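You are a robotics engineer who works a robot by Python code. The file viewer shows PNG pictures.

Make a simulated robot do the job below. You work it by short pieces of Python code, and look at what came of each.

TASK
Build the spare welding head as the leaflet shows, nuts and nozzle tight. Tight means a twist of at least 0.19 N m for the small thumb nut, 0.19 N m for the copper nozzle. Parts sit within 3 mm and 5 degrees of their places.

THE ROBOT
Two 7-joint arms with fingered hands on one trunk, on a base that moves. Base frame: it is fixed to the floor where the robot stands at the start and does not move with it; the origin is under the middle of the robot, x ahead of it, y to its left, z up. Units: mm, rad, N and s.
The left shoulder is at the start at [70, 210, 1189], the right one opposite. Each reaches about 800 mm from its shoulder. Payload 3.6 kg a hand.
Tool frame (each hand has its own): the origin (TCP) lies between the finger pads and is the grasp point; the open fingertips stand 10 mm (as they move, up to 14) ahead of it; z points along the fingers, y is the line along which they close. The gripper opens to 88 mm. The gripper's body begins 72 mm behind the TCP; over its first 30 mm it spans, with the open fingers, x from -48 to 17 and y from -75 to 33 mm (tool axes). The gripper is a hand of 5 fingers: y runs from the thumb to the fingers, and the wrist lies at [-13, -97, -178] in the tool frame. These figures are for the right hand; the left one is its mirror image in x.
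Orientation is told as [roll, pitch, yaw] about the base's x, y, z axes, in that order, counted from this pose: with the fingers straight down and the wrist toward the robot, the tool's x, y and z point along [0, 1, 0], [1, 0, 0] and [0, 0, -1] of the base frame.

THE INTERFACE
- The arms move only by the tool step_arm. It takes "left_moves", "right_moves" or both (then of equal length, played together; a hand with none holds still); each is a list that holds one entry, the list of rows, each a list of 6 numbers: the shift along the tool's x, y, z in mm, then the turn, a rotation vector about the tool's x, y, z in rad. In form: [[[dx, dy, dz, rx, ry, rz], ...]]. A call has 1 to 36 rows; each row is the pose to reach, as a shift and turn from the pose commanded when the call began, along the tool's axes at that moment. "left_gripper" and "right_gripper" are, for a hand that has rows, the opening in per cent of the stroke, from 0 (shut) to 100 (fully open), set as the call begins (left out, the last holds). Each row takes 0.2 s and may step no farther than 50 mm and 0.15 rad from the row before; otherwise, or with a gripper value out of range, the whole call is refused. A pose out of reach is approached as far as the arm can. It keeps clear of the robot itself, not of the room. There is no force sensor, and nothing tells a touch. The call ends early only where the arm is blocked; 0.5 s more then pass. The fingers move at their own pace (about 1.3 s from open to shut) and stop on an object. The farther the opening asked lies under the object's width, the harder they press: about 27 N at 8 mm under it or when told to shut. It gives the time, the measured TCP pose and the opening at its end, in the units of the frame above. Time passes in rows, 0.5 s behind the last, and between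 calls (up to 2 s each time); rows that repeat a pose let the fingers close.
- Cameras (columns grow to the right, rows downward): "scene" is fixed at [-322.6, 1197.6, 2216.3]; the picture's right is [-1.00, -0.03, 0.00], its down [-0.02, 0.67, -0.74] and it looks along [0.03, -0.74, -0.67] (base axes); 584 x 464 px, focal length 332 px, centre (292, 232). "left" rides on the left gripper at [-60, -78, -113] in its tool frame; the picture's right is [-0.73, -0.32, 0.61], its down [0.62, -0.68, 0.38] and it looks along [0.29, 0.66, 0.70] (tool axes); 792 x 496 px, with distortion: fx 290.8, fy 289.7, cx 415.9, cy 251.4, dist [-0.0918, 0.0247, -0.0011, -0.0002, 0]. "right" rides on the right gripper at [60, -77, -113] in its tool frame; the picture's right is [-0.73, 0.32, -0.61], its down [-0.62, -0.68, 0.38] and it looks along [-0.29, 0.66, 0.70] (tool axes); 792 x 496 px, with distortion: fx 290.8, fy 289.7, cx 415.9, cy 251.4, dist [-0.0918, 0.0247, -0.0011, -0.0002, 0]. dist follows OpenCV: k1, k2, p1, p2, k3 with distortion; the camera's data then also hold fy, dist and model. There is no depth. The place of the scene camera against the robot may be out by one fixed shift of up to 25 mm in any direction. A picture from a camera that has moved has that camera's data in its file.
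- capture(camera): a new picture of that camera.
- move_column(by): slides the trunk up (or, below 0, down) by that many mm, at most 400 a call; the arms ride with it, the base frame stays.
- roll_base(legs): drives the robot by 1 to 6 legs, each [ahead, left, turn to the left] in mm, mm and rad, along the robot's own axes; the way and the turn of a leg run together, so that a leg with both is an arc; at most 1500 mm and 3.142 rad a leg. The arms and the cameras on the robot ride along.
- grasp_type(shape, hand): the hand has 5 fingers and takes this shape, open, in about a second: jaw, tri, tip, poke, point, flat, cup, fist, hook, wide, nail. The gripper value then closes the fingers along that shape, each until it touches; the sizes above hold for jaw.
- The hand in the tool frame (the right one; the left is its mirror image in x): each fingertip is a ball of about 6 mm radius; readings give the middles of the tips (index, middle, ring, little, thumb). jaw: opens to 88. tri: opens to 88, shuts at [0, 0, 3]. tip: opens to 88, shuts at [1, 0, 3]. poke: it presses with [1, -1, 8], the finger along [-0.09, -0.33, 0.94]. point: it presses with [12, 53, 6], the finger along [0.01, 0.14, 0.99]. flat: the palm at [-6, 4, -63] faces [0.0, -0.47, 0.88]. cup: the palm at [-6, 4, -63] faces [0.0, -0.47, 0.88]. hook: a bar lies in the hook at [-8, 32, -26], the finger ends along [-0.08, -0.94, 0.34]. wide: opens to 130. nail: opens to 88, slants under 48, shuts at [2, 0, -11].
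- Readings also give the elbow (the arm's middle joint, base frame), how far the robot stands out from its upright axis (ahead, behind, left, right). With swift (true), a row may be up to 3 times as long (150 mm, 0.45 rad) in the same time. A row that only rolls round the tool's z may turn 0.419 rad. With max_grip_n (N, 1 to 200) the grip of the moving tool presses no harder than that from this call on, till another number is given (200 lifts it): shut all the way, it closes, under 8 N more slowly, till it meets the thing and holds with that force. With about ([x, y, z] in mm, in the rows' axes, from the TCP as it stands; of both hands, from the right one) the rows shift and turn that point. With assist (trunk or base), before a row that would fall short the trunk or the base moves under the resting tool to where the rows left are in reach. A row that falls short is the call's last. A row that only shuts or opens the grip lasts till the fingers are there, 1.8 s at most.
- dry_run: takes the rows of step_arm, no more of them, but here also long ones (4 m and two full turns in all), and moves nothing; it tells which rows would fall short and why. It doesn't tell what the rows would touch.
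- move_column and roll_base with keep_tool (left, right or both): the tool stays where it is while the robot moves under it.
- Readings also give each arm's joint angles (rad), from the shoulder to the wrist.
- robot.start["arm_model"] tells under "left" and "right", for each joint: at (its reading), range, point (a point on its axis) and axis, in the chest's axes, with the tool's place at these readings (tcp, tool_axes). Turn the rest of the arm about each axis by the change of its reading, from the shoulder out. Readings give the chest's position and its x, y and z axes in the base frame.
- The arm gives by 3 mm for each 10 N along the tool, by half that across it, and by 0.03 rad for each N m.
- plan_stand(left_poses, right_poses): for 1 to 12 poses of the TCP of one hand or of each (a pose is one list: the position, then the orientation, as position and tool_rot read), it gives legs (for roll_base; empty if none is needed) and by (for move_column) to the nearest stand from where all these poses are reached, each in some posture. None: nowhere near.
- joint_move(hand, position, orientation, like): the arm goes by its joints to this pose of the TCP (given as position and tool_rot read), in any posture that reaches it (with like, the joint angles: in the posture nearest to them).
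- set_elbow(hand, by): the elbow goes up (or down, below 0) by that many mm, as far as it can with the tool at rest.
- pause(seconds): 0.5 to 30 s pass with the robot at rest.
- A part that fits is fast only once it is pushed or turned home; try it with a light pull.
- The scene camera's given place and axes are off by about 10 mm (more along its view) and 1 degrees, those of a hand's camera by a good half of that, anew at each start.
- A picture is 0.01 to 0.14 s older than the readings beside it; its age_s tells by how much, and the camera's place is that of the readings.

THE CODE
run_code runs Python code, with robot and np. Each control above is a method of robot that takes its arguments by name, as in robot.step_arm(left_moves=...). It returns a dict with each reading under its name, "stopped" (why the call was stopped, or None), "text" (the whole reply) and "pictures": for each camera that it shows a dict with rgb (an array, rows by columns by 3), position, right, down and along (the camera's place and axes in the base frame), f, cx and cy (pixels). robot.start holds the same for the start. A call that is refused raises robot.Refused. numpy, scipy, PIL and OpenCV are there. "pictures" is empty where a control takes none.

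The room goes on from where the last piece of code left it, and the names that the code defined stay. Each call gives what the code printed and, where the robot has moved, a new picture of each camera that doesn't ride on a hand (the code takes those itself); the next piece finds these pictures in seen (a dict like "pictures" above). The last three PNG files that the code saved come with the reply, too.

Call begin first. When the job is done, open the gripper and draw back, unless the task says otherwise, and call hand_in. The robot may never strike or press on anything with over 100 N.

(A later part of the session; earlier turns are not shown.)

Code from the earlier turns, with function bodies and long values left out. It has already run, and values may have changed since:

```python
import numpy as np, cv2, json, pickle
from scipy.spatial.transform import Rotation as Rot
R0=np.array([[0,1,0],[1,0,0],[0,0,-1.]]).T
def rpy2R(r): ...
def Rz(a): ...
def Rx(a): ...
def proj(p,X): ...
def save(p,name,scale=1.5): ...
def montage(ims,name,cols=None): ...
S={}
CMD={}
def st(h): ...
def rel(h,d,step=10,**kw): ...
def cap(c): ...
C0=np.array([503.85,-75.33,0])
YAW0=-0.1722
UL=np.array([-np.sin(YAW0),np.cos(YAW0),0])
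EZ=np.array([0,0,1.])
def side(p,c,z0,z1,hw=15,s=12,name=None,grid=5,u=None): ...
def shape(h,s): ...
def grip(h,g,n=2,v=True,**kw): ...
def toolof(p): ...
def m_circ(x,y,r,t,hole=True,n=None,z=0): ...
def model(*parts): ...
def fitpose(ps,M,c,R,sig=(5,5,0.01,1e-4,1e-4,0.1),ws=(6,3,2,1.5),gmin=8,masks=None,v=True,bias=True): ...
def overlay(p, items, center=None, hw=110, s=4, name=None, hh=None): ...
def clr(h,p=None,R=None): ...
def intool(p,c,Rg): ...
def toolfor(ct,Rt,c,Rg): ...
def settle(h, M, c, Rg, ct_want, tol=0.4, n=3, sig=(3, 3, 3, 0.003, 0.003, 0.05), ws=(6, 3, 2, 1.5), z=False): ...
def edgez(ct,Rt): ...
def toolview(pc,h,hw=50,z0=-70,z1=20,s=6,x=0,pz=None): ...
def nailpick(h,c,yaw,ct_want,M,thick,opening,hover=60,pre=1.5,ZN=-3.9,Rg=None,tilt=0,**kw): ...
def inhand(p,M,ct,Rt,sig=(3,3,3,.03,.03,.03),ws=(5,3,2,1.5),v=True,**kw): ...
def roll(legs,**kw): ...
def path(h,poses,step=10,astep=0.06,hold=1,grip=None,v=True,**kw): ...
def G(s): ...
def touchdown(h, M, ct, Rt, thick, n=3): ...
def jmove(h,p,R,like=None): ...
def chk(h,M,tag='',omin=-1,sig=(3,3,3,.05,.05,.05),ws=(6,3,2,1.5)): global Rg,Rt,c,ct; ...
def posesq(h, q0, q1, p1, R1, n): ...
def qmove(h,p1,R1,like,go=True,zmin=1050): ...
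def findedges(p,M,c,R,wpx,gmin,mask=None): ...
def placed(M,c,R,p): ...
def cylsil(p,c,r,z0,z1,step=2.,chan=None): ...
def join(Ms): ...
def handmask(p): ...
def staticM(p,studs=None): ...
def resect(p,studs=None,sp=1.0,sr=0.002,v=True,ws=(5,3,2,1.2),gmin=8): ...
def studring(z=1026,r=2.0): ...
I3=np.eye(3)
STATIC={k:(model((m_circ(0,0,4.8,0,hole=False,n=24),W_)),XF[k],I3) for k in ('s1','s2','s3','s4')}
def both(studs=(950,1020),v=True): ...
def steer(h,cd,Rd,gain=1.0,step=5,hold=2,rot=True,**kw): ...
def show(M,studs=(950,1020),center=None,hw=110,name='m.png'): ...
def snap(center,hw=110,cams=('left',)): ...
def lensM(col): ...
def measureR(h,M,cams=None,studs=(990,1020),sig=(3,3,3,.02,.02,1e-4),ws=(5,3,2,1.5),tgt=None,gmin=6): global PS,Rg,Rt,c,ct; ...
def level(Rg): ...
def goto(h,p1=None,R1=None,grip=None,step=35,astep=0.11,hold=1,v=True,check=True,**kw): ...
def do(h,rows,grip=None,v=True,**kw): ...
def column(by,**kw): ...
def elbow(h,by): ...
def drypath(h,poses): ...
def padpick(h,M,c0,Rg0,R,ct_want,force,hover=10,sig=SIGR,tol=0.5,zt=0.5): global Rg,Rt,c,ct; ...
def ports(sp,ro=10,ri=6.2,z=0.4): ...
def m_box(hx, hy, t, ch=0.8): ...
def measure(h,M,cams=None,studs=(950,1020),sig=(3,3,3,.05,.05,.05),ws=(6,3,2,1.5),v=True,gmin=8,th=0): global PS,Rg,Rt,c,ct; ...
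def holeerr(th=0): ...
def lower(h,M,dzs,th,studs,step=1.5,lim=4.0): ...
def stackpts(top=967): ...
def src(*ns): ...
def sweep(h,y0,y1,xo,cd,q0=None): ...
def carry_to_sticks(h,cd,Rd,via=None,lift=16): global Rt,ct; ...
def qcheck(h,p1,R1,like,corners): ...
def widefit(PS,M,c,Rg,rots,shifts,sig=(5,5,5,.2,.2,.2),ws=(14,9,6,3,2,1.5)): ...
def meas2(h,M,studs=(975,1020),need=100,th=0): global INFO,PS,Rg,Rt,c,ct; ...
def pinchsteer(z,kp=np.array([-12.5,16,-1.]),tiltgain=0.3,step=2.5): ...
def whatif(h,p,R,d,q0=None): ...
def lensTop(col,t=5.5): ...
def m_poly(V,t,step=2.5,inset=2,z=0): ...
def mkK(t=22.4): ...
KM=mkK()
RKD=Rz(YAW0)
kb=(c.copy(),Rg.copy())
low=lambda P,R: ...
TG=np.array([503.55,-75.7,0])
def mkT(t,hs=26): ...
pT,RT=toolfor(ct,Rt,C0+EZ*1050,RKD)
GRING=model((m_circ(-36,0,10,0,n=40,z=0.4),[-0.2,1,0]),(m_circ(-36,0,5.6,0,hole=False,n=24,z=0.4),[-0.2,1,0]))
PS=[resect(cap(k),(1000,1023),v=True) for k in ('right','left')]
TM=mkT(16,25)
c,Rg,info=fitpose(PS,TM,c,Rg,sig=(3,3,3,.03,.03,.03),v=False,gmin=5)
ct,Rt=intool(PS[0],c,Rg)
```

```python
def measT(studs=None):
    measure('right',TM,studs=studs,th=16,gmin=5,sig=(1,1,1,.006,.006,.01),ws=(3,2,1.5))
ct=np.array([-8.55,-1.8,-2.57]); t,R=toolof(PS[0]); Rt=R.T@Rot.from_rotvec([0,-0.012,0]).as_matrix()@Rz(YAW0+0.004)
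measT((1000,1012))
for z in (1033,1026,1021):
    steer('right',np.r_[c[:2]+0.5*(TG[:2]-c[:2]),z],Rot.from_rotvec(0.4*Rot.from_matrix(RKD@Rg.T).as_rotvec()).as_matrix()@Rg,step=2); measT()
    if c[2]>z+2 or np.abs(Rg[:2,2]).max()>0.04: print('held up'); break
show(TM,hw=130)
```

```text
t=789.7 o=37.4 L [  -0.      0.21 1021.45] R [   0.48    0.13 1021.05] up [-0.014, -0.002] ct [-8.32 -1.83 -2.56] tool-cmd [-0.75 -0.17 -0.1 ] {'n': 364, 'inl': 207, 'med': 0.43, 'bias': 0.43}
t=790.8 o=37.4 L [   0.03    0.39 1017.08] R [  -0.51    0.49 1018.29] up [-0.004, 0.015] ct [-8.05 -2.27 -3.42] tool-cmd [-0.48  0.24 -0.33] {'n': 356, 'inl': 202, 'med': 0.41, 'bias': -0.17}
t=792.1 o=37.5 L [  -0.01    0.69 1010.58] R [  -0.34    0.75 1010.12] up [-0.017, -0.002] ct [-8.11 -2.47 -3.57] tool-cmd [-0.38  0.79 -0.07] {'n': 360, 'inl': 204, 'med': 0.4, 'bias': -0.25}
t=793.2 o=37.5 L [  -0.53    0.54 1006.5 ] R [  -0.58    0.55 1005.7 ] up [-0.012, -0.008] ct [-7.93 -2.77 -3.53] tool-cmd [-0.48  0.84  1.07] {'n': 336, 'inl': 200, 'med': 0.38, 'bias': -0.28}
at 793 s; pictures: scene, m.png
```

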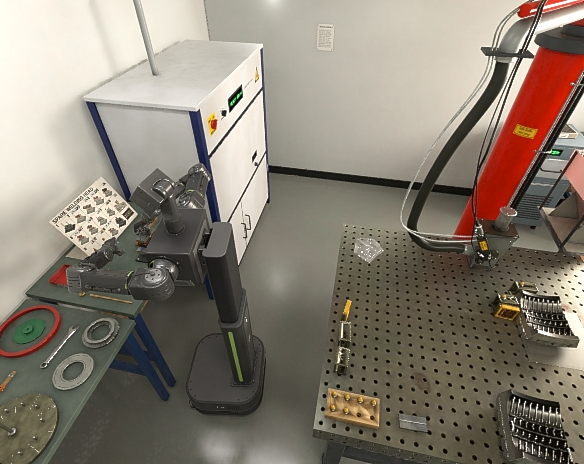

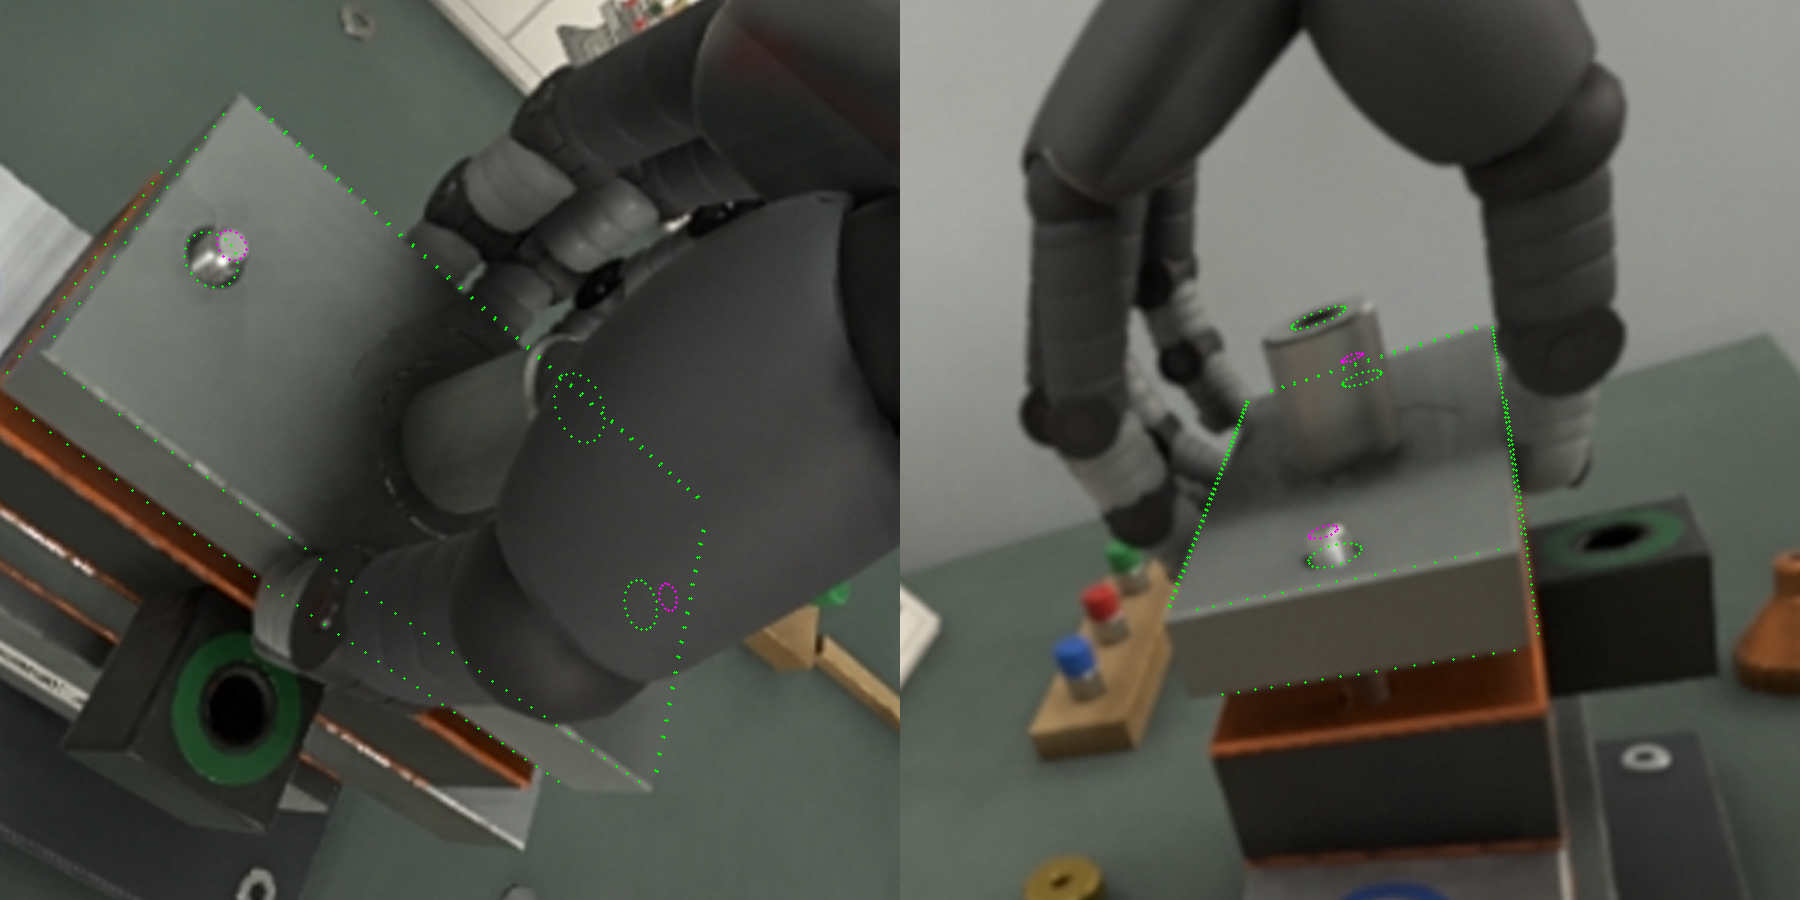

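```python
rel('right',[0.1,-0.9,-2],step=1.5,hold=2,v=False); measT()
for k in range(3):
    dz=min(3,c[2]-16-998.3)
    if dz<0.5: break
    z0=c[2]; rel('right',[0,0,-dz],step=1.5,hold=2,v=False); measT()
    if z0-c[2]<0.4*dz or toolof(PS[0])[0][2]-CMD['right'][0][2]>2.5: print('not sinking'); break
show(TM,hw=130)
```

```text
t=794.3 o=37.5 L [  -0.43    0.17 1004.22] R [  -0.56    0.21 1002.49] up [-0.019, -0.018] ct [-7.88 -2.74 -3.29] tool-cmd [-0.68  1.19  0.57] {'n': 352, 'inl': 192, 'med': 0.46, 'bias': -0.26}
t=795.3 o=37.8 L [  -0.51   -0.17 1001.1 ] R [ -0.28  -0.19 999.4 ] up [-0.021, -0.017] ct [-8.18 -2.88 -3.24] tool-cmd [-0.43  1.1   0.51] {'n': 329, 'inl': 196, 'med': 0.4, 'bias': -0.07}
t=796.2 o=37.8 L [ -0.62  -0.23 999.49] R [ -0.23  -0.28 997.62] up [-0.015, -0.02] ct [-8.29 -2.96 -3.19] tool-cmd [-0.27  1.09  0.82] {'n': 336, 'inl': 214, 'med': 0.36, 'bias': 0.12}
at 796 s; pictures: scene, m.png
```

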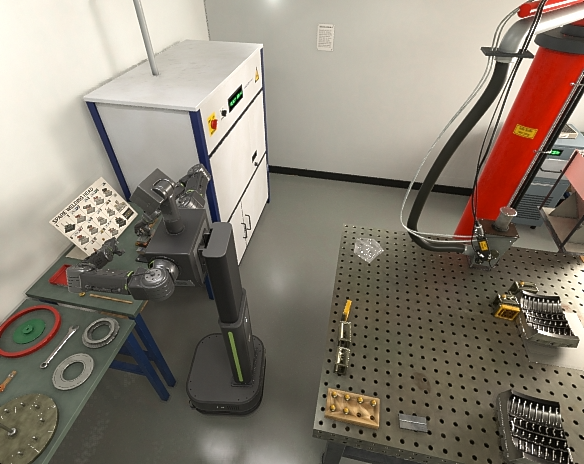

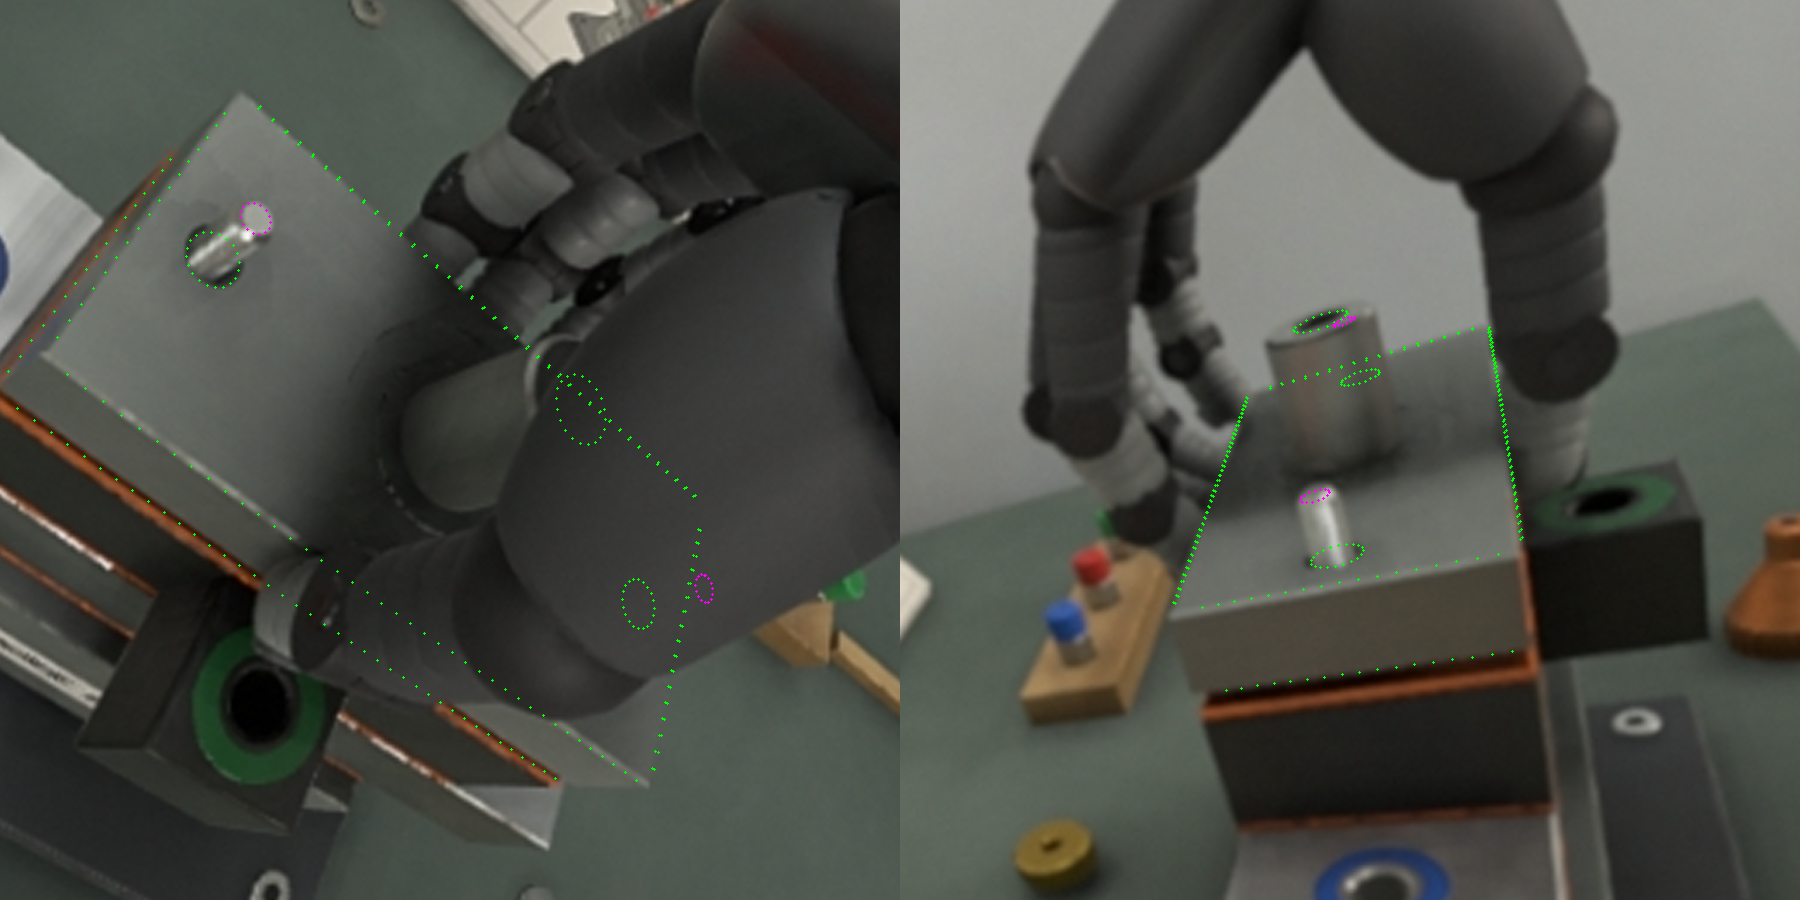

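```python
rel('right',[0,0,-1],step=1,hold=1,v=False)
grip('right',64/0.88,n=3)
rel('right',[0,0,25],step=7,hold=0,v=False); rel('right',[0,0,30],step=15,hold=1,v=False)
STATIC.pop('g3',None)
PS=list(both((1014,1022),v=False)); c,Rg,info=fitpose(PS,TM,TG+EZ*1012,RKD,sig=(2,2,3,.02,.02,.02),v=False,gmin=5); print(c,Rot.from_matrix(RKD.T@Rg).as_rotvec()*1e3,info)
show(TM,hw=110)
```

```text
open 67.4 [[5.6, 38.5, 4.7], [-8.6, 38.3, 3.0], [-22.7, 38.4, 0.0], [-34.9, 37.1, -11.0], [-0.7, -39.1, 3.2]] dev [-0.1  1.  -0.4]
[ 503.65  -74.39 1011.83] [ 6.04 -7.11  7.28] {'n': 383, 'inl': 224, 'med': 0.4, 'bias': 0.19}
at 801 s; pictures: scene, m.png
```

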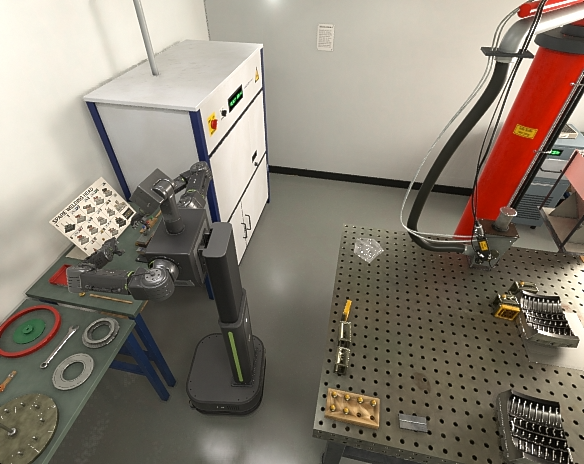

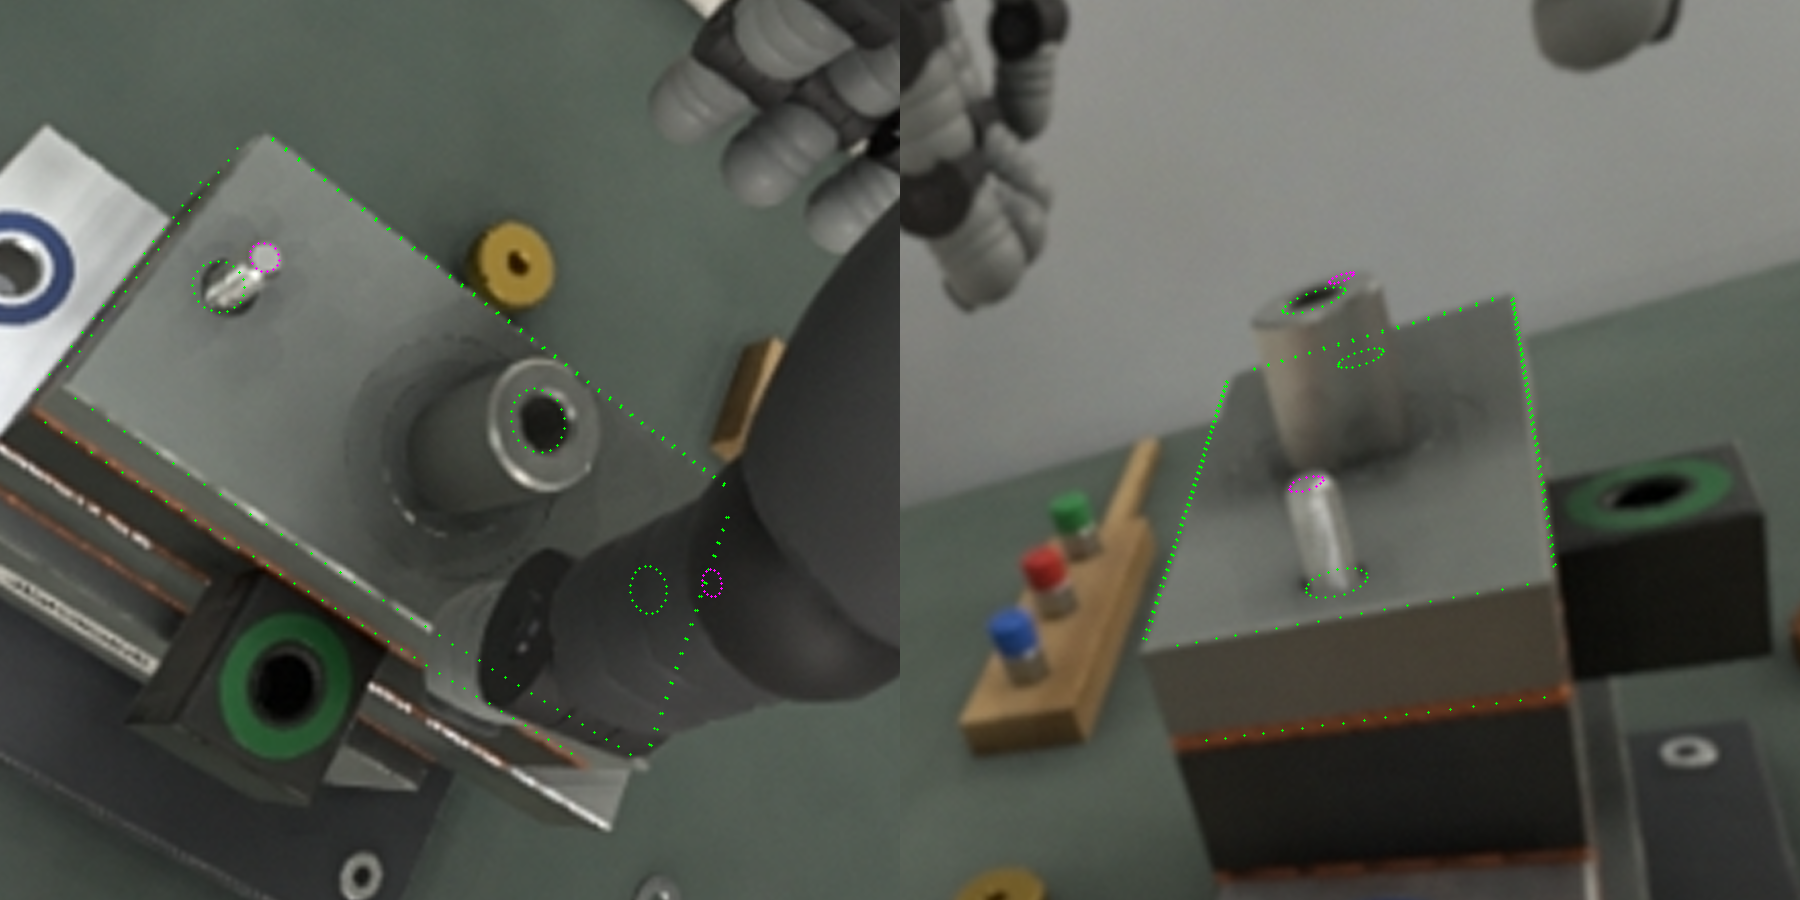

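```python
TH=model((m_circ(0,0,4.3,0,n=24,z=24.5),[-1,-1,-1]),(m_circ(0,0,8.6,0,hole=False,n=36,z=24.8),None),(m_box(24,52,16)[0],None))
c,Rg,info=fitpose(PS,TH,TG+EZ*1012,RKD,sig=(.7,.7,1,.003,.003,.005),ws=(3,2,1.5),v=False,gmin=5); print(c,info)
tpl=(c.copy(),Rg.copy()); STATIC['tp']=(TH,*tpl); STATIC['kb']=(KM,*kb)
rel('right',[0,0,30],step=25,hold=0,v=False)
shape('right','nail')
w1=np.array([461.1,-232.1,881.6]); yw=0.35
print(clr('right',w1-EZ*5,[0,0,yw]))
goto('right',[470,-230,1095],[0,0,yw],grip=22/0.88,max_grip_n=5)
goto('right',w1+EZ*40,step=30,hold=2); print(clr('right'))
p=cap('right'); save(p,'r.png'); WP=[p]
side(p,w1,870,892,hw=14,s=20,name='s.png',grid=2)
```

```text
[ 503.74  -75.72 1011.31] {'n': 291, 'inl': 168, 'med': 0.38, 'bias': 0.54}
{'arm_stud': 120, 'hand_stud': 85, 'leaf': 220, 'other': 265, 'cab': 140, 'ik': 0.0, 'q': [0.72, 1.58, -1.61, 1.59, -0.33, 0.21, 1.62]}
t=805 r p=[470.2, -228.6, 1093.4] r=[0.002, -0.006, 0.347] dev=[0.2, 1.4, -1.6] [4, -5, -3] open=23.1 q=[1.24, 1.94, -1.43, 1.92, 1.94, -0.77, -0.52] cab=206
t=807 r p=[460.6, -232.1, 919.2] r=[0.002, 0.005, 0.346] dev=[-0.5, 0.0, -2.4] [0, 5, -4] open=22.4 q=[1.2, 1.7, -1.92, 1.71, 2.23, -0.3, -0.97] cab=207
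{'arm_stud': 123, 'hand_stud': 84, 'leaf': 232, 'other': 251, 'cab': 133}
at 807 s; pictures: scene, r.png, s.png
```

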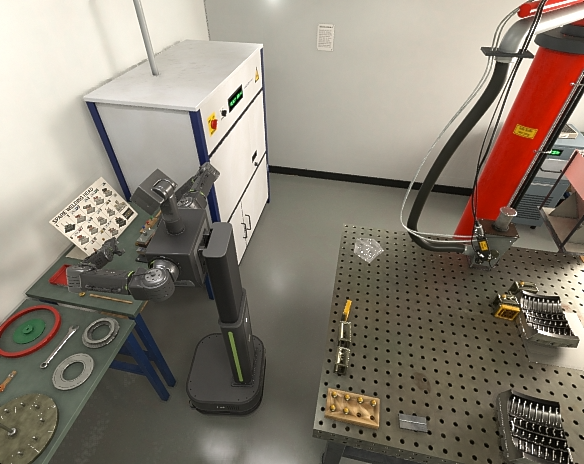

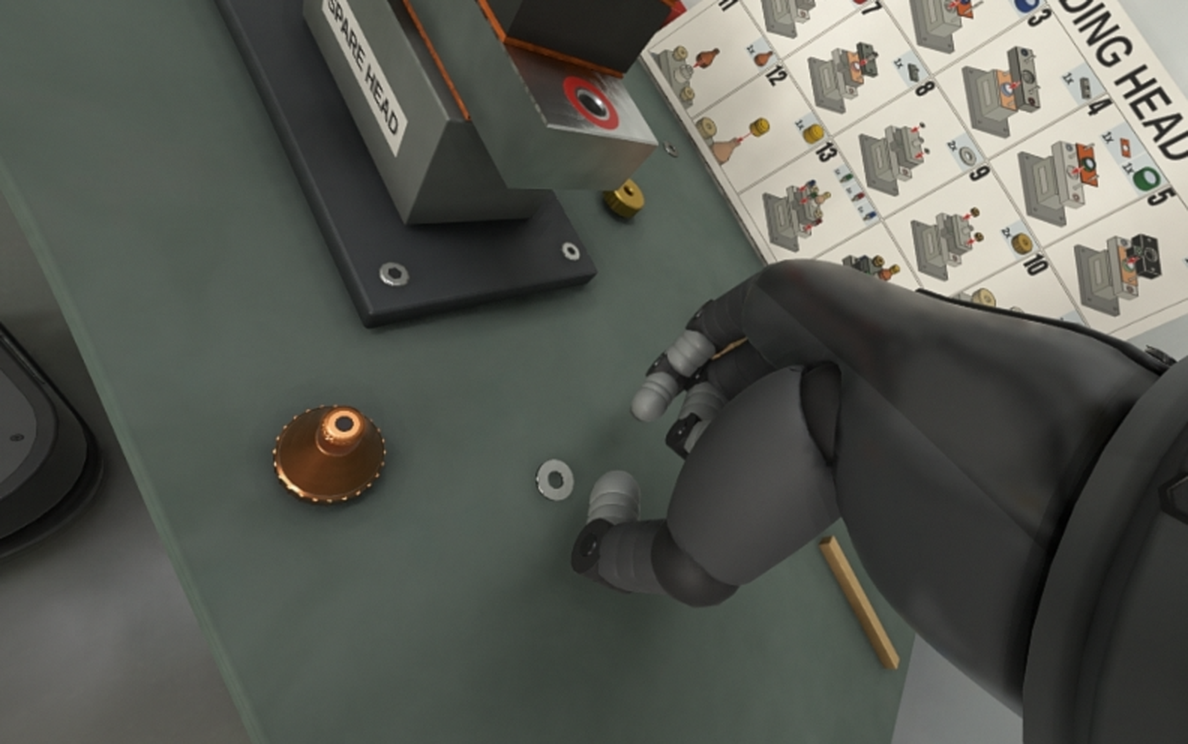

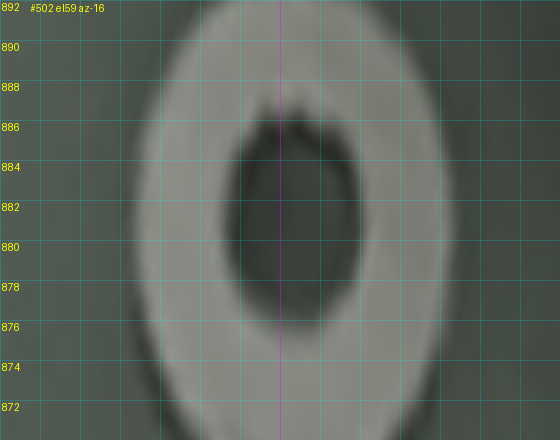

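```python
WM=model((m_circ(0,0,7.95,0,hole=False,n=40),None),(m_circ(0,0,3.45,0,n=20),None))
def rfit(h,M,c0,Rg0=I3,sig=(3,3,.05,1e-4,1e-4,1e-4),ws=(6,3,2,1.5),gmin=5,studs=None,v=True,res=True):
    global ct,Rt,c,Rg,PS
    p=cap(h); p=resect(p,studs,v=False) if res else p
    c,Rg,info=fitpose(p,M,c0,Rg0,sig=sig,ws=ws,gmin=gmin,v=False); ct,Rt=intool(p,c,Rg); PS=[p]
    if v: print(' t',S['t'],'c',c,'ct',ct,'tool-cmd',toolof(p)[0]-CMD[h][0],info)
    return info
p=resect(WP[0],None); c,Rg,info=fitpose(p,WM,w1,I3,sig=(3,3,.05,1e-4,1e-4,1e-4),gmin=5,v=False); print(c,info); w1=c.copy()
print(fitpose(p,WM,w1,I3,sig=(3,3,5,1e-4,1e-4,1e-4),gmin=5,v=False)[::2])
yw=0.8; Rw=rpy2R([0,0,yw])@Rx(-0.03); ctw=np.array([1.2,-0.5,0])
pk=w1-Rw@ctw; pk[2]=880-3.7
goto('right',pk+EZ*25,Rw,step=20); goto('right',pk+EZ*7,step=10,hold=2); print(clr('right'))
rfit('right',WM,w1); rfit('right',WM,w1,sig=(3,3,5,1e-4,1e-4,1e-4))
overlay(PS[0],[(WM,c,Rg)],center=c,hw=60,s=7,name='m.png'); print(S['right_fingertips'])
```

```text
resect right [0.07 1.   0.25] [ 0.16 -1.17  2.25] {'n': 247, 'inl': 137, 'med': 0.3, 'bias': 0.39}
[ 460.72 -231.95  881.6 ] {'n': 60, 'inl': 57, 'med': 0.15, 'bias': -0.08}
(array([ 461.59, -232.23,  880.11]), {'n': 60, 'inl': 56, 'med': 0.1, 'bias': -0.03})
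t=808 r p=[463.4, -233.7, 900.4] r=[-0.002, -0.034, 0.802] dev=[1.5, -1.3, -0.9] [1, -4, 2] open=22.4 q=[1.3, 1.57, -2.08, 1.44, 2.72, -0.65, -1.78] cab=213
t=809 r p=[462.8, -233.3, 881.6] r=[-0.002, -0.034, 0.802] dev=[0.9, -0.9, -1.7] [1, -4, 2] open=22.4 q=[1.25, 1.52, -2.1, 1.4, 2.84, -0.62, -1.89] cab=217
{'arm_stud': 132, 'hand_stud': 80, 'leaf': 220, 'other': 261, 'cab': 124}
 t 809.0 c [ 460.21 -231.92  881.59] ct [ 0.85 -0.85 -0.68] tool-cmd [-0.5   0.55 -2.36] {'n': 54, 'inl': 45, 'med': 0.2, 'bias': -0.01}
 t 809.0 c [ 461.85 -231.57  879.69] ct [-0.07  0.47  1.24] tool-cmd [-0.49  0.54 -2.39] {'n': 55, 'inl': 49, 'med': 0.14, 'bias': 0.07}
[[2.0, 16.7, -10.6], [-7.1, -2.3, -38.9], [-20.2, -6.3, -45.5], [-31.5, -7.3, -51.6], [1.1, -17.5, -11.3]]
at 809 s; pictures: scene, m.png
```

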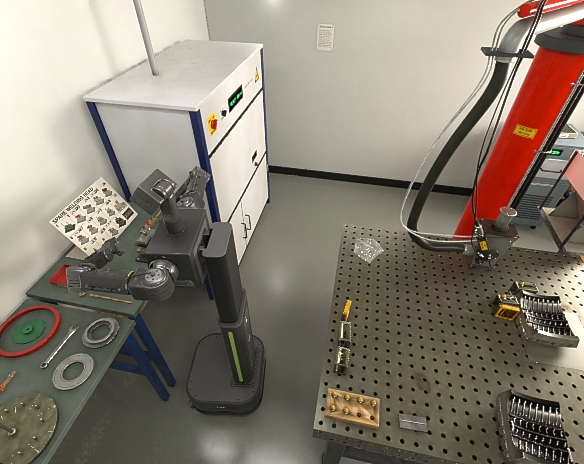

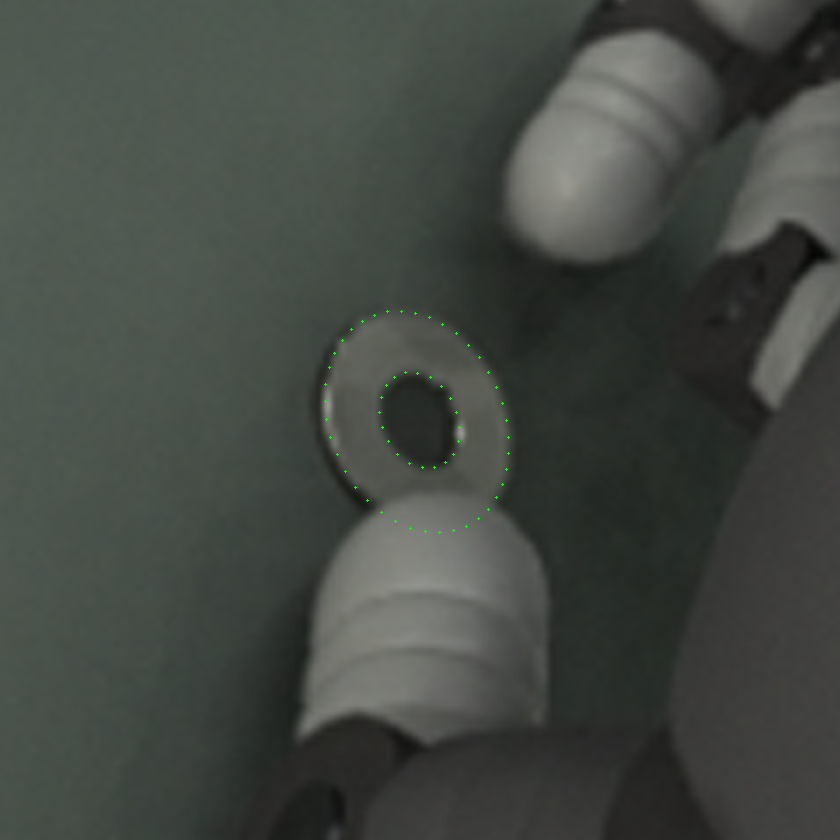

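```python
import cv2
def tipshift(p0,p1,h,idx=(0,4),hw=9,tips=None):
    out=[]; t,R=toolof(p0)
    for i in idx:
        f=np.array((tips or S[h+'_fingertips'])[i]); u,v=proj(p0,t+R@f)[0]; u=int(round(u)); v=int(round(v))
        a=p0['rgb'][v-hw-6:v+hw+7,u-hw-6:u+hw+7].astype(np.float32).mean(2); b=p1['rgb'][v-hw-6:v+hw+7,u-hw-6:u+hw+7].astype(np.float32).mean(2)
        a=cv2.resize(a,None,fx=5,fy=5,interpolation=cv2.INTER_CUBIC); b=cv2.resize(b,None,fx=5,fy=5,interpolation=cv2.INTER_CUBIC)
        m=cv2.matchTemplate(b,a[30:-30,30:-30],cv2.TM_CCOEFF_NORMED); y,x=np.unravel_index(m.argmax(),m.shape); out.append([(x-30)/5,(y-30)/5])
    return out
yw=0.6; Rw=rpy2R([0,0,yw])@Rx(-0.03); goto('right',None,Rw,hold=2)
rfit('right',WM,w1); e=ct-ctw; e[2]=0
rel('right',Rw@e+[0,0,-(ct[2]+1.6+3.7-2.0)],step=2,hold=2,v=False); rfit('right',WM,w1); pref=PS[0]; tips0=S['right_fingertips']
for k in range(4):
    e=ct-ctw; e[2]=0; gap=ct[2]+1.6+3.7
    rel('right',(Rw@e*0.6 if gap>0.7 else 0*e)+[0,0,-1],step=2,hold=2,v=False); rfit('right',WM,w1); ts=tipshift(pref,PS[0],'right',tips=tips0); print('   gap',round(ct[2]+5.3,2),ts)
    if ct[2]+5.3<-0.3 or np.abs(ts).max()>0.7: break
overlay(PS[0],[(WM,c,Rg)],center=c,hw=60,s=7,name='m.png'); print(st('right'))
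```

```text
t=810 r p=[462.5, -232.9, 882.1] r=[0.002, -0.03, 0.604] dev=[0.6, -0.5, -1.2] [2, 1, 4] open=22.4 q=[1.24, 1.57, -2.09, 1.5, 2.86, -0.45, -1.76] cab=212
 t 809.9 c [ 460.03 -231.71  881.59] ct [-0.02 -0.75 -0.17] tool-cmd [-1.28  1.16 -1.85] {'n': 53, 'inl': 45, 'med': 0.18, 'bias': -0.0}
 t 810.8 c [ 460.54 -233.24  881.59] ct [ 0.24 -0.38 -1.36] tool-cmd [-1.4   0.38  0.08] {'n': 56, 'inl': 47, 'med': 0.15, 'bias': -0.01}
 t 811.5 c [ 460.24 -231.9   881.59] ct [ 1.68 -0.6  -2.93] tool-cmd [-1.04  1.13 -0.48] {'n': 57, 'inl': 46, 'med': 0.17, 'bias': -0.09}
   gap 2.37 [[np.float64(0.0), np.float64(0.0)], [np.float64(0.0), np.float64(0.0)]]
 t 812.2 c [ 460.15 -231.81  881.59] ct [ 1.66 -0.67 -3.99] tool-cmd [-0.86  1.08 -0.54] {'n': 56, 'inl': 44, 'med': 0.17, 'bias': 0.03}
   gap 1.31 [[np.float64(0.2), np.float64(-0.2)], [np.float64(0.0), np.float64(0.0)]]
 t 812.9 c [ 460.13 -231.84  881.59] ct [ 1.67 -0.7  -3.99] tool-cmd [-0.61  0.89  0.46] {'n': 57, 'inl': 45, 'med': 0.2, 'bias': 0.04}
   gap 1.31 [[np.float64(0.2), np.float64(-0.2)], [np.float64(0.0), np.float64(0.0)]]
 t 813.6 c [ 460.15 -231.81  881.59] ct [ 1.65 -0.67 -3.99] tool-cmd [-0.38  0.75  1.46] {'n': 56, 'inl': 42, 'med': 0.23, 'bias': 0.07}
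   gap 1.31 [[np.float64(0.2), np.float64(0.0)], [np.float64(0.0), np.float64(0.0)]]
t=814 r p=[462.9, -233.0, 878.0] r=[0.002, -0.025, 0.604] dev=[0.8, 0.5, 1.8] [-1, 5, 4] open=22.4 q=[1.19, 1.55, -2.05, 1.48, 2.87, -0.46, -1.77] cab=213
at 814 s; pictures: scene, m.png
```

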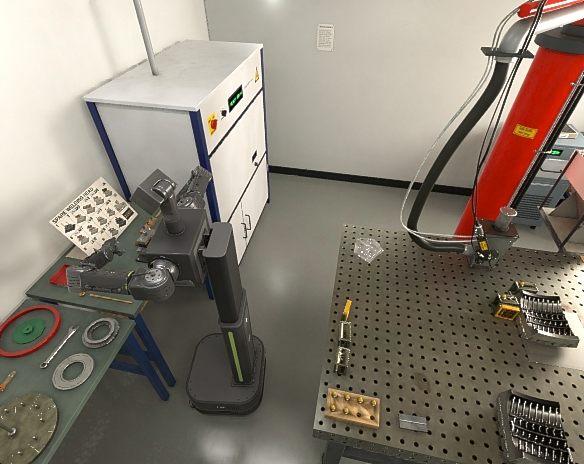

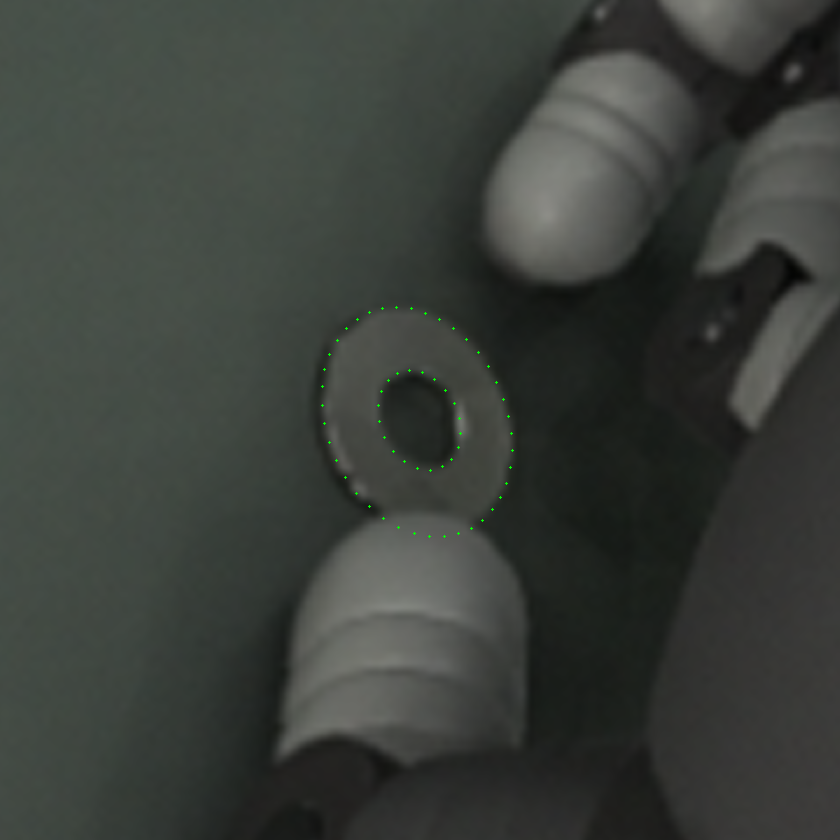

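```python
rel('right',[0,0,1.0],step=2,hold=1,v=False)
grip('right',0,n=2,max_grip_n=5)
pa=cap('right'); t,R=toolof(pa)
rel('right',[0,0,8],step=4,hold=2,v=False)
pb=cap('right'); print(S['right_opening'],S['right_fingertips'])
montage([overlay(q,[],center=toolof(q)[0]+toolof(q)[1]@np.array([1.5,-0.5,-5]),hw=50,s=8) for q in (pa,pb)],'m.png')
```

```text
open 0.0 [[4.1, 2.4, -11.5], [-6.8, -3.0, -43.0], [-20.0, -5.6, -48.8], [-30.1, -6.1, -53.2], [1.6, -6.5, -11.5]] dev [-0.5  1.3  2.7]
0.0 [[4.1, 2.4, -11.5], [-7.8, -2.0, -47.8], [-20.9, -5.1, -54.6], [-31.3, -5.2, -58.4], [1.6, -6.5, -11.5]]
at 817 s; pictures: scene, m.png
```

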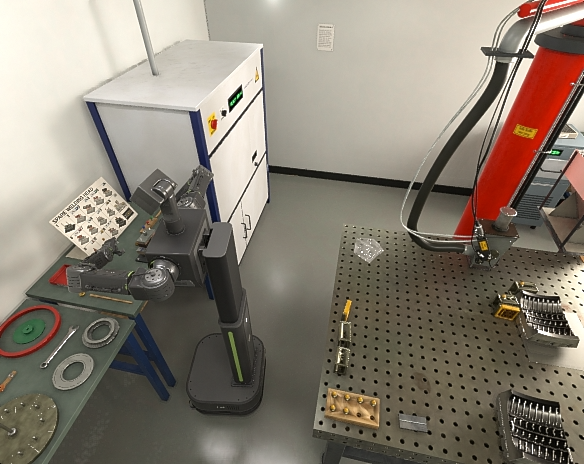

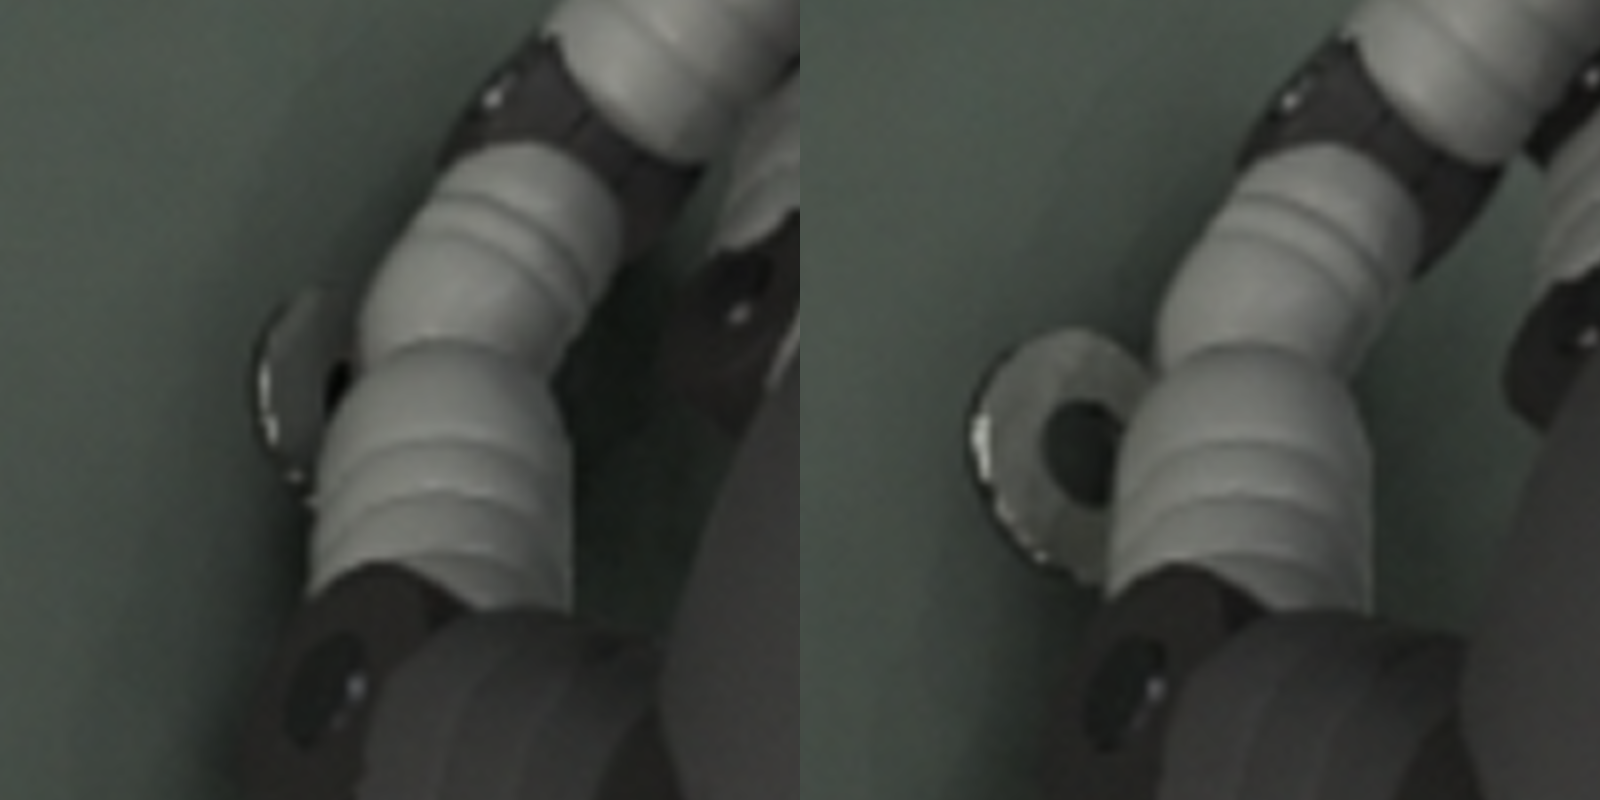

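```python
WM=model((m_circ(0,0,7.8,0,hole=False,n=40),None),(m_circ(0,0,3.5,0,n=20),None))
def wtouch(h,M,w,Rw,ctw,pre=1.0,v=False,zc=-3.3,res=True):
    # centre, then step down till the picture stops changing
    for k in range(3):
        rfit(h,M,w,v=v,res=res); w=c.copy(); e=ct-ctw; e[2]=0
        if ct[2]>zc+2.5: rel(h,Rw@e+[0,0,-(ct[2]-zc-1.5)],step=3,hold=2,v=False)
        elif np.linalg.norm(e)>0.6: rel(h,Rw@e*0.8,step=2,hold=2,v=False)
        else: break
    rfit(h,M,w,v=v,res=res); last=ct.copy(); lastuv=proj(PS[0],c)[0]
    for k in range(7):
        rel(h,[0,0,-0.8],step=2,hold=2,v=False); rfit(h,M,w,v=v,res=res); uv=proj(PS[0],c)[0]; d=np.linalg.norm(uv-lastuv); lastuv=uv
        print('  step',k,'px',round(d,2),ct)
        if d<0.25 and ct[2]<zc+1.0: break
    if pre>1.0: rel(h,[0,0,-(pre-1.0)],step=2,hold=1,v=False)
    return w
def wshow(ps,name='m.png',hw=45,s=9,ctr=(1.5,-0.5,-5)):
    montage([overlay(q,[],center=toolof(q)[0]+toolof(q)[1]@np.array(ctr),hw=hw,s=s) for q in ps],name)
Rw=rpy2R([0,0,0.5])@Rx(-0.05)
goto('right',None,Rw,grip=21/0.88,hold=3,max_grip_n=3)
ctw=np.array([1.2,0.0,0]); w1=wtouch('right',WM,w1,Rw,ctw,pre=1.5)
ps=[PS[0]]; print(S['right_fingertips'],st('right'))
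for o in (14,10.5):
    grip('right',o/0.88,n=2); ps.append(cap('right'))
wshow(ps,s=7)
```

```text
t=818 r p=[463.4, -233.8, 887.3] r=[0.008, -0.042, 0.505] dev=[1.3, -0.3, 2.1] [3, 11, 5] open=19.7 q=[1.19, 1.6, -2.03, 1.54, 2.86, -0.38, -1.69] cab=210
LARGE DEV t=821 r p=[462.9, -232.3, 881.3] r=[0.01, -0.03, 0.504] dev=[1.5, 3.0, 6.4] [-1, 22, 4] open=19.7 q=[1.24, 1.58, -2.1, 1.53, 2.87, -0.38, -1.7] cab=213
LARGE DEV t=822 r p=[462.9, -232.2, 881.3] r=[0.01, -0.03, 0.504] dev=[1.5, 3.1, 7.2] [-1, 22, 4] open=19.7 q=[1.24, 1.58, -2.1, 1.53, 2.87, -0.38, -1.7] cab=213
  step 0 px 0.19 [ 1.31 -0.65 -1.1 ]
LARGE DEV t=823 r p=[462.8, -232.2, 881.3] r=[0.01, -0.03, 0.504] dev=[1.4, 3.1, 8.0] [-1, 22, 4] open=19.7 q=[1.24, 1.58, -2.1, 1.53, 2.87, -0.38, -1.7] cab=213
  step 1 px 0.06 [ 1.31 -0.64 -1.14]
LARGE DEV t=824 r p=[462.9, -232.2, 881.3] r=[0.01, -0.03, 0.504] dev=[1.5, 3.1, 8.8] [-1, 22, 4] open=19.7 q=[1.24, 1.58, -2.1, 1.53, 2.87, -0.38, -1.7] cab=213
  step 2 px 0.06 [ 1.3  -0.65 -1.1 ]
LARGE DEV t=824 r p=[462.9, -232.2, 881.3] r=[0.01, -0.03, 0.504] dev=[1.5, 3.1, 9.6] [-1, 22, 4] open=19.7 q=[1.24, 1.58, -2.1, 1.53, 2.87, -0.38, -1.7] cab=213
  step 3 px 0.11 [ 1.27 -0.6  -1.12]
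LARGE DEV t=825 r p=[462.9, -232.2, 881.3] r=[0.01, -0.03, 0.504] dev=[1.5, 3.1, 10.4] [-1, 22, 4] open=19.7 q=[1.24, 1.58, -2.1, 1.53, 2.87, -0.38, -1.7] cab=213
  step 4 px 0.14 [ 1.32 -0.68 -1.12]
LARGE DEV t=826 r p=[463.3, -232.3, 880.6] r=[0.01, -0.029, 0.504] dev=[1.9, 3.0, 10.5] [-1, 23, 4] open=19.7 q=[1.24, 1.58, -2.1, 1.53, 2.87, -0.38, -1.7] cab=213
  step 5 px 1.79 [ 1.01 -1.64 -1.5 ]
LARGE DEV t=827 r p=[463.3, -232.4, 880.5] r=[0.01, -0.029, 0.504] dev=[1.9, 2.9, 11.2] [-1, 23, 4] open=19.7 q=[1.24, 1.58, -2.1, 1.53, 2.87, -0.38, -1.7] cab=213
  step 6 px 0.52 [ 1.02 -1.38 -1.55]
LARGE DEV t=827 r p=[463.2, -232.5, 880.3] r=[0.01, -0.029, 0.504] dev=[1.8, 2.8, 11.5] [-1, 23, 4] open=19.7 q=[1.24, 1.58, -2.1, 1.52, 2.87, -0.38, -1.7] cab=215
[[2.1, 16.1, -9.6], [-7.4, -3.0, -39.7], [-22.6, -6.7, -46.0], [-30.4, -5.2, -51.4], [2.2, -17.7, -11.0]] t=827 r p=[463.2, -232.5, 880.3] r=[0.01, -0.029, 0.504] dev=[1.8, 2.8, 11.5] [-1, 23, 4] open=19.7 q=[1.24, 1.58, -2.1, 1.52, 2.87, -0.38, -1.7] cab=215
LARGE DEV t=828 r p=[463.2, -232.5, 880.3] r=[0.01, -0.029, 0.504] dev=[1.8, 2.8, 11.5] [-1, 23, 4] open=13.7 q=[1.24, 1.58, -2.1, 1.52, 2.87, -0.38, -1.7] cab=215
open 13.7 [[1.4, 13.0, -10.3], [-7.4, -3.0, -39.7], [-20.9, -6.3, -46.9], [-31.3, -6.4, -52.7], [1.6, -13.6, -11.4]] dev [ 1.8  2.8 11.5]
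LARGE DEV t=829 r p=[463.2, -232.5, 880.3] r=[0.01, -0.029, 0.504] dev=[1.8, 2.8, 11.5] [-1, 23, 4] open=10.8 q=[1.24, 1.58, -2.1, 1.52, 2.87, -0.38, -1.7] cab=215
open 10.8 [[3.2, 10.0, -11.6], [-7.4, -3.0, -39.7], [-20.9, -6.3, -46.9], [-30.6, -7.0, -52.8], [1.7, -10.2, -12.1]] dev [ 1.8  2.8 11.5]
at 829 s; pictures: scene, m.png
```

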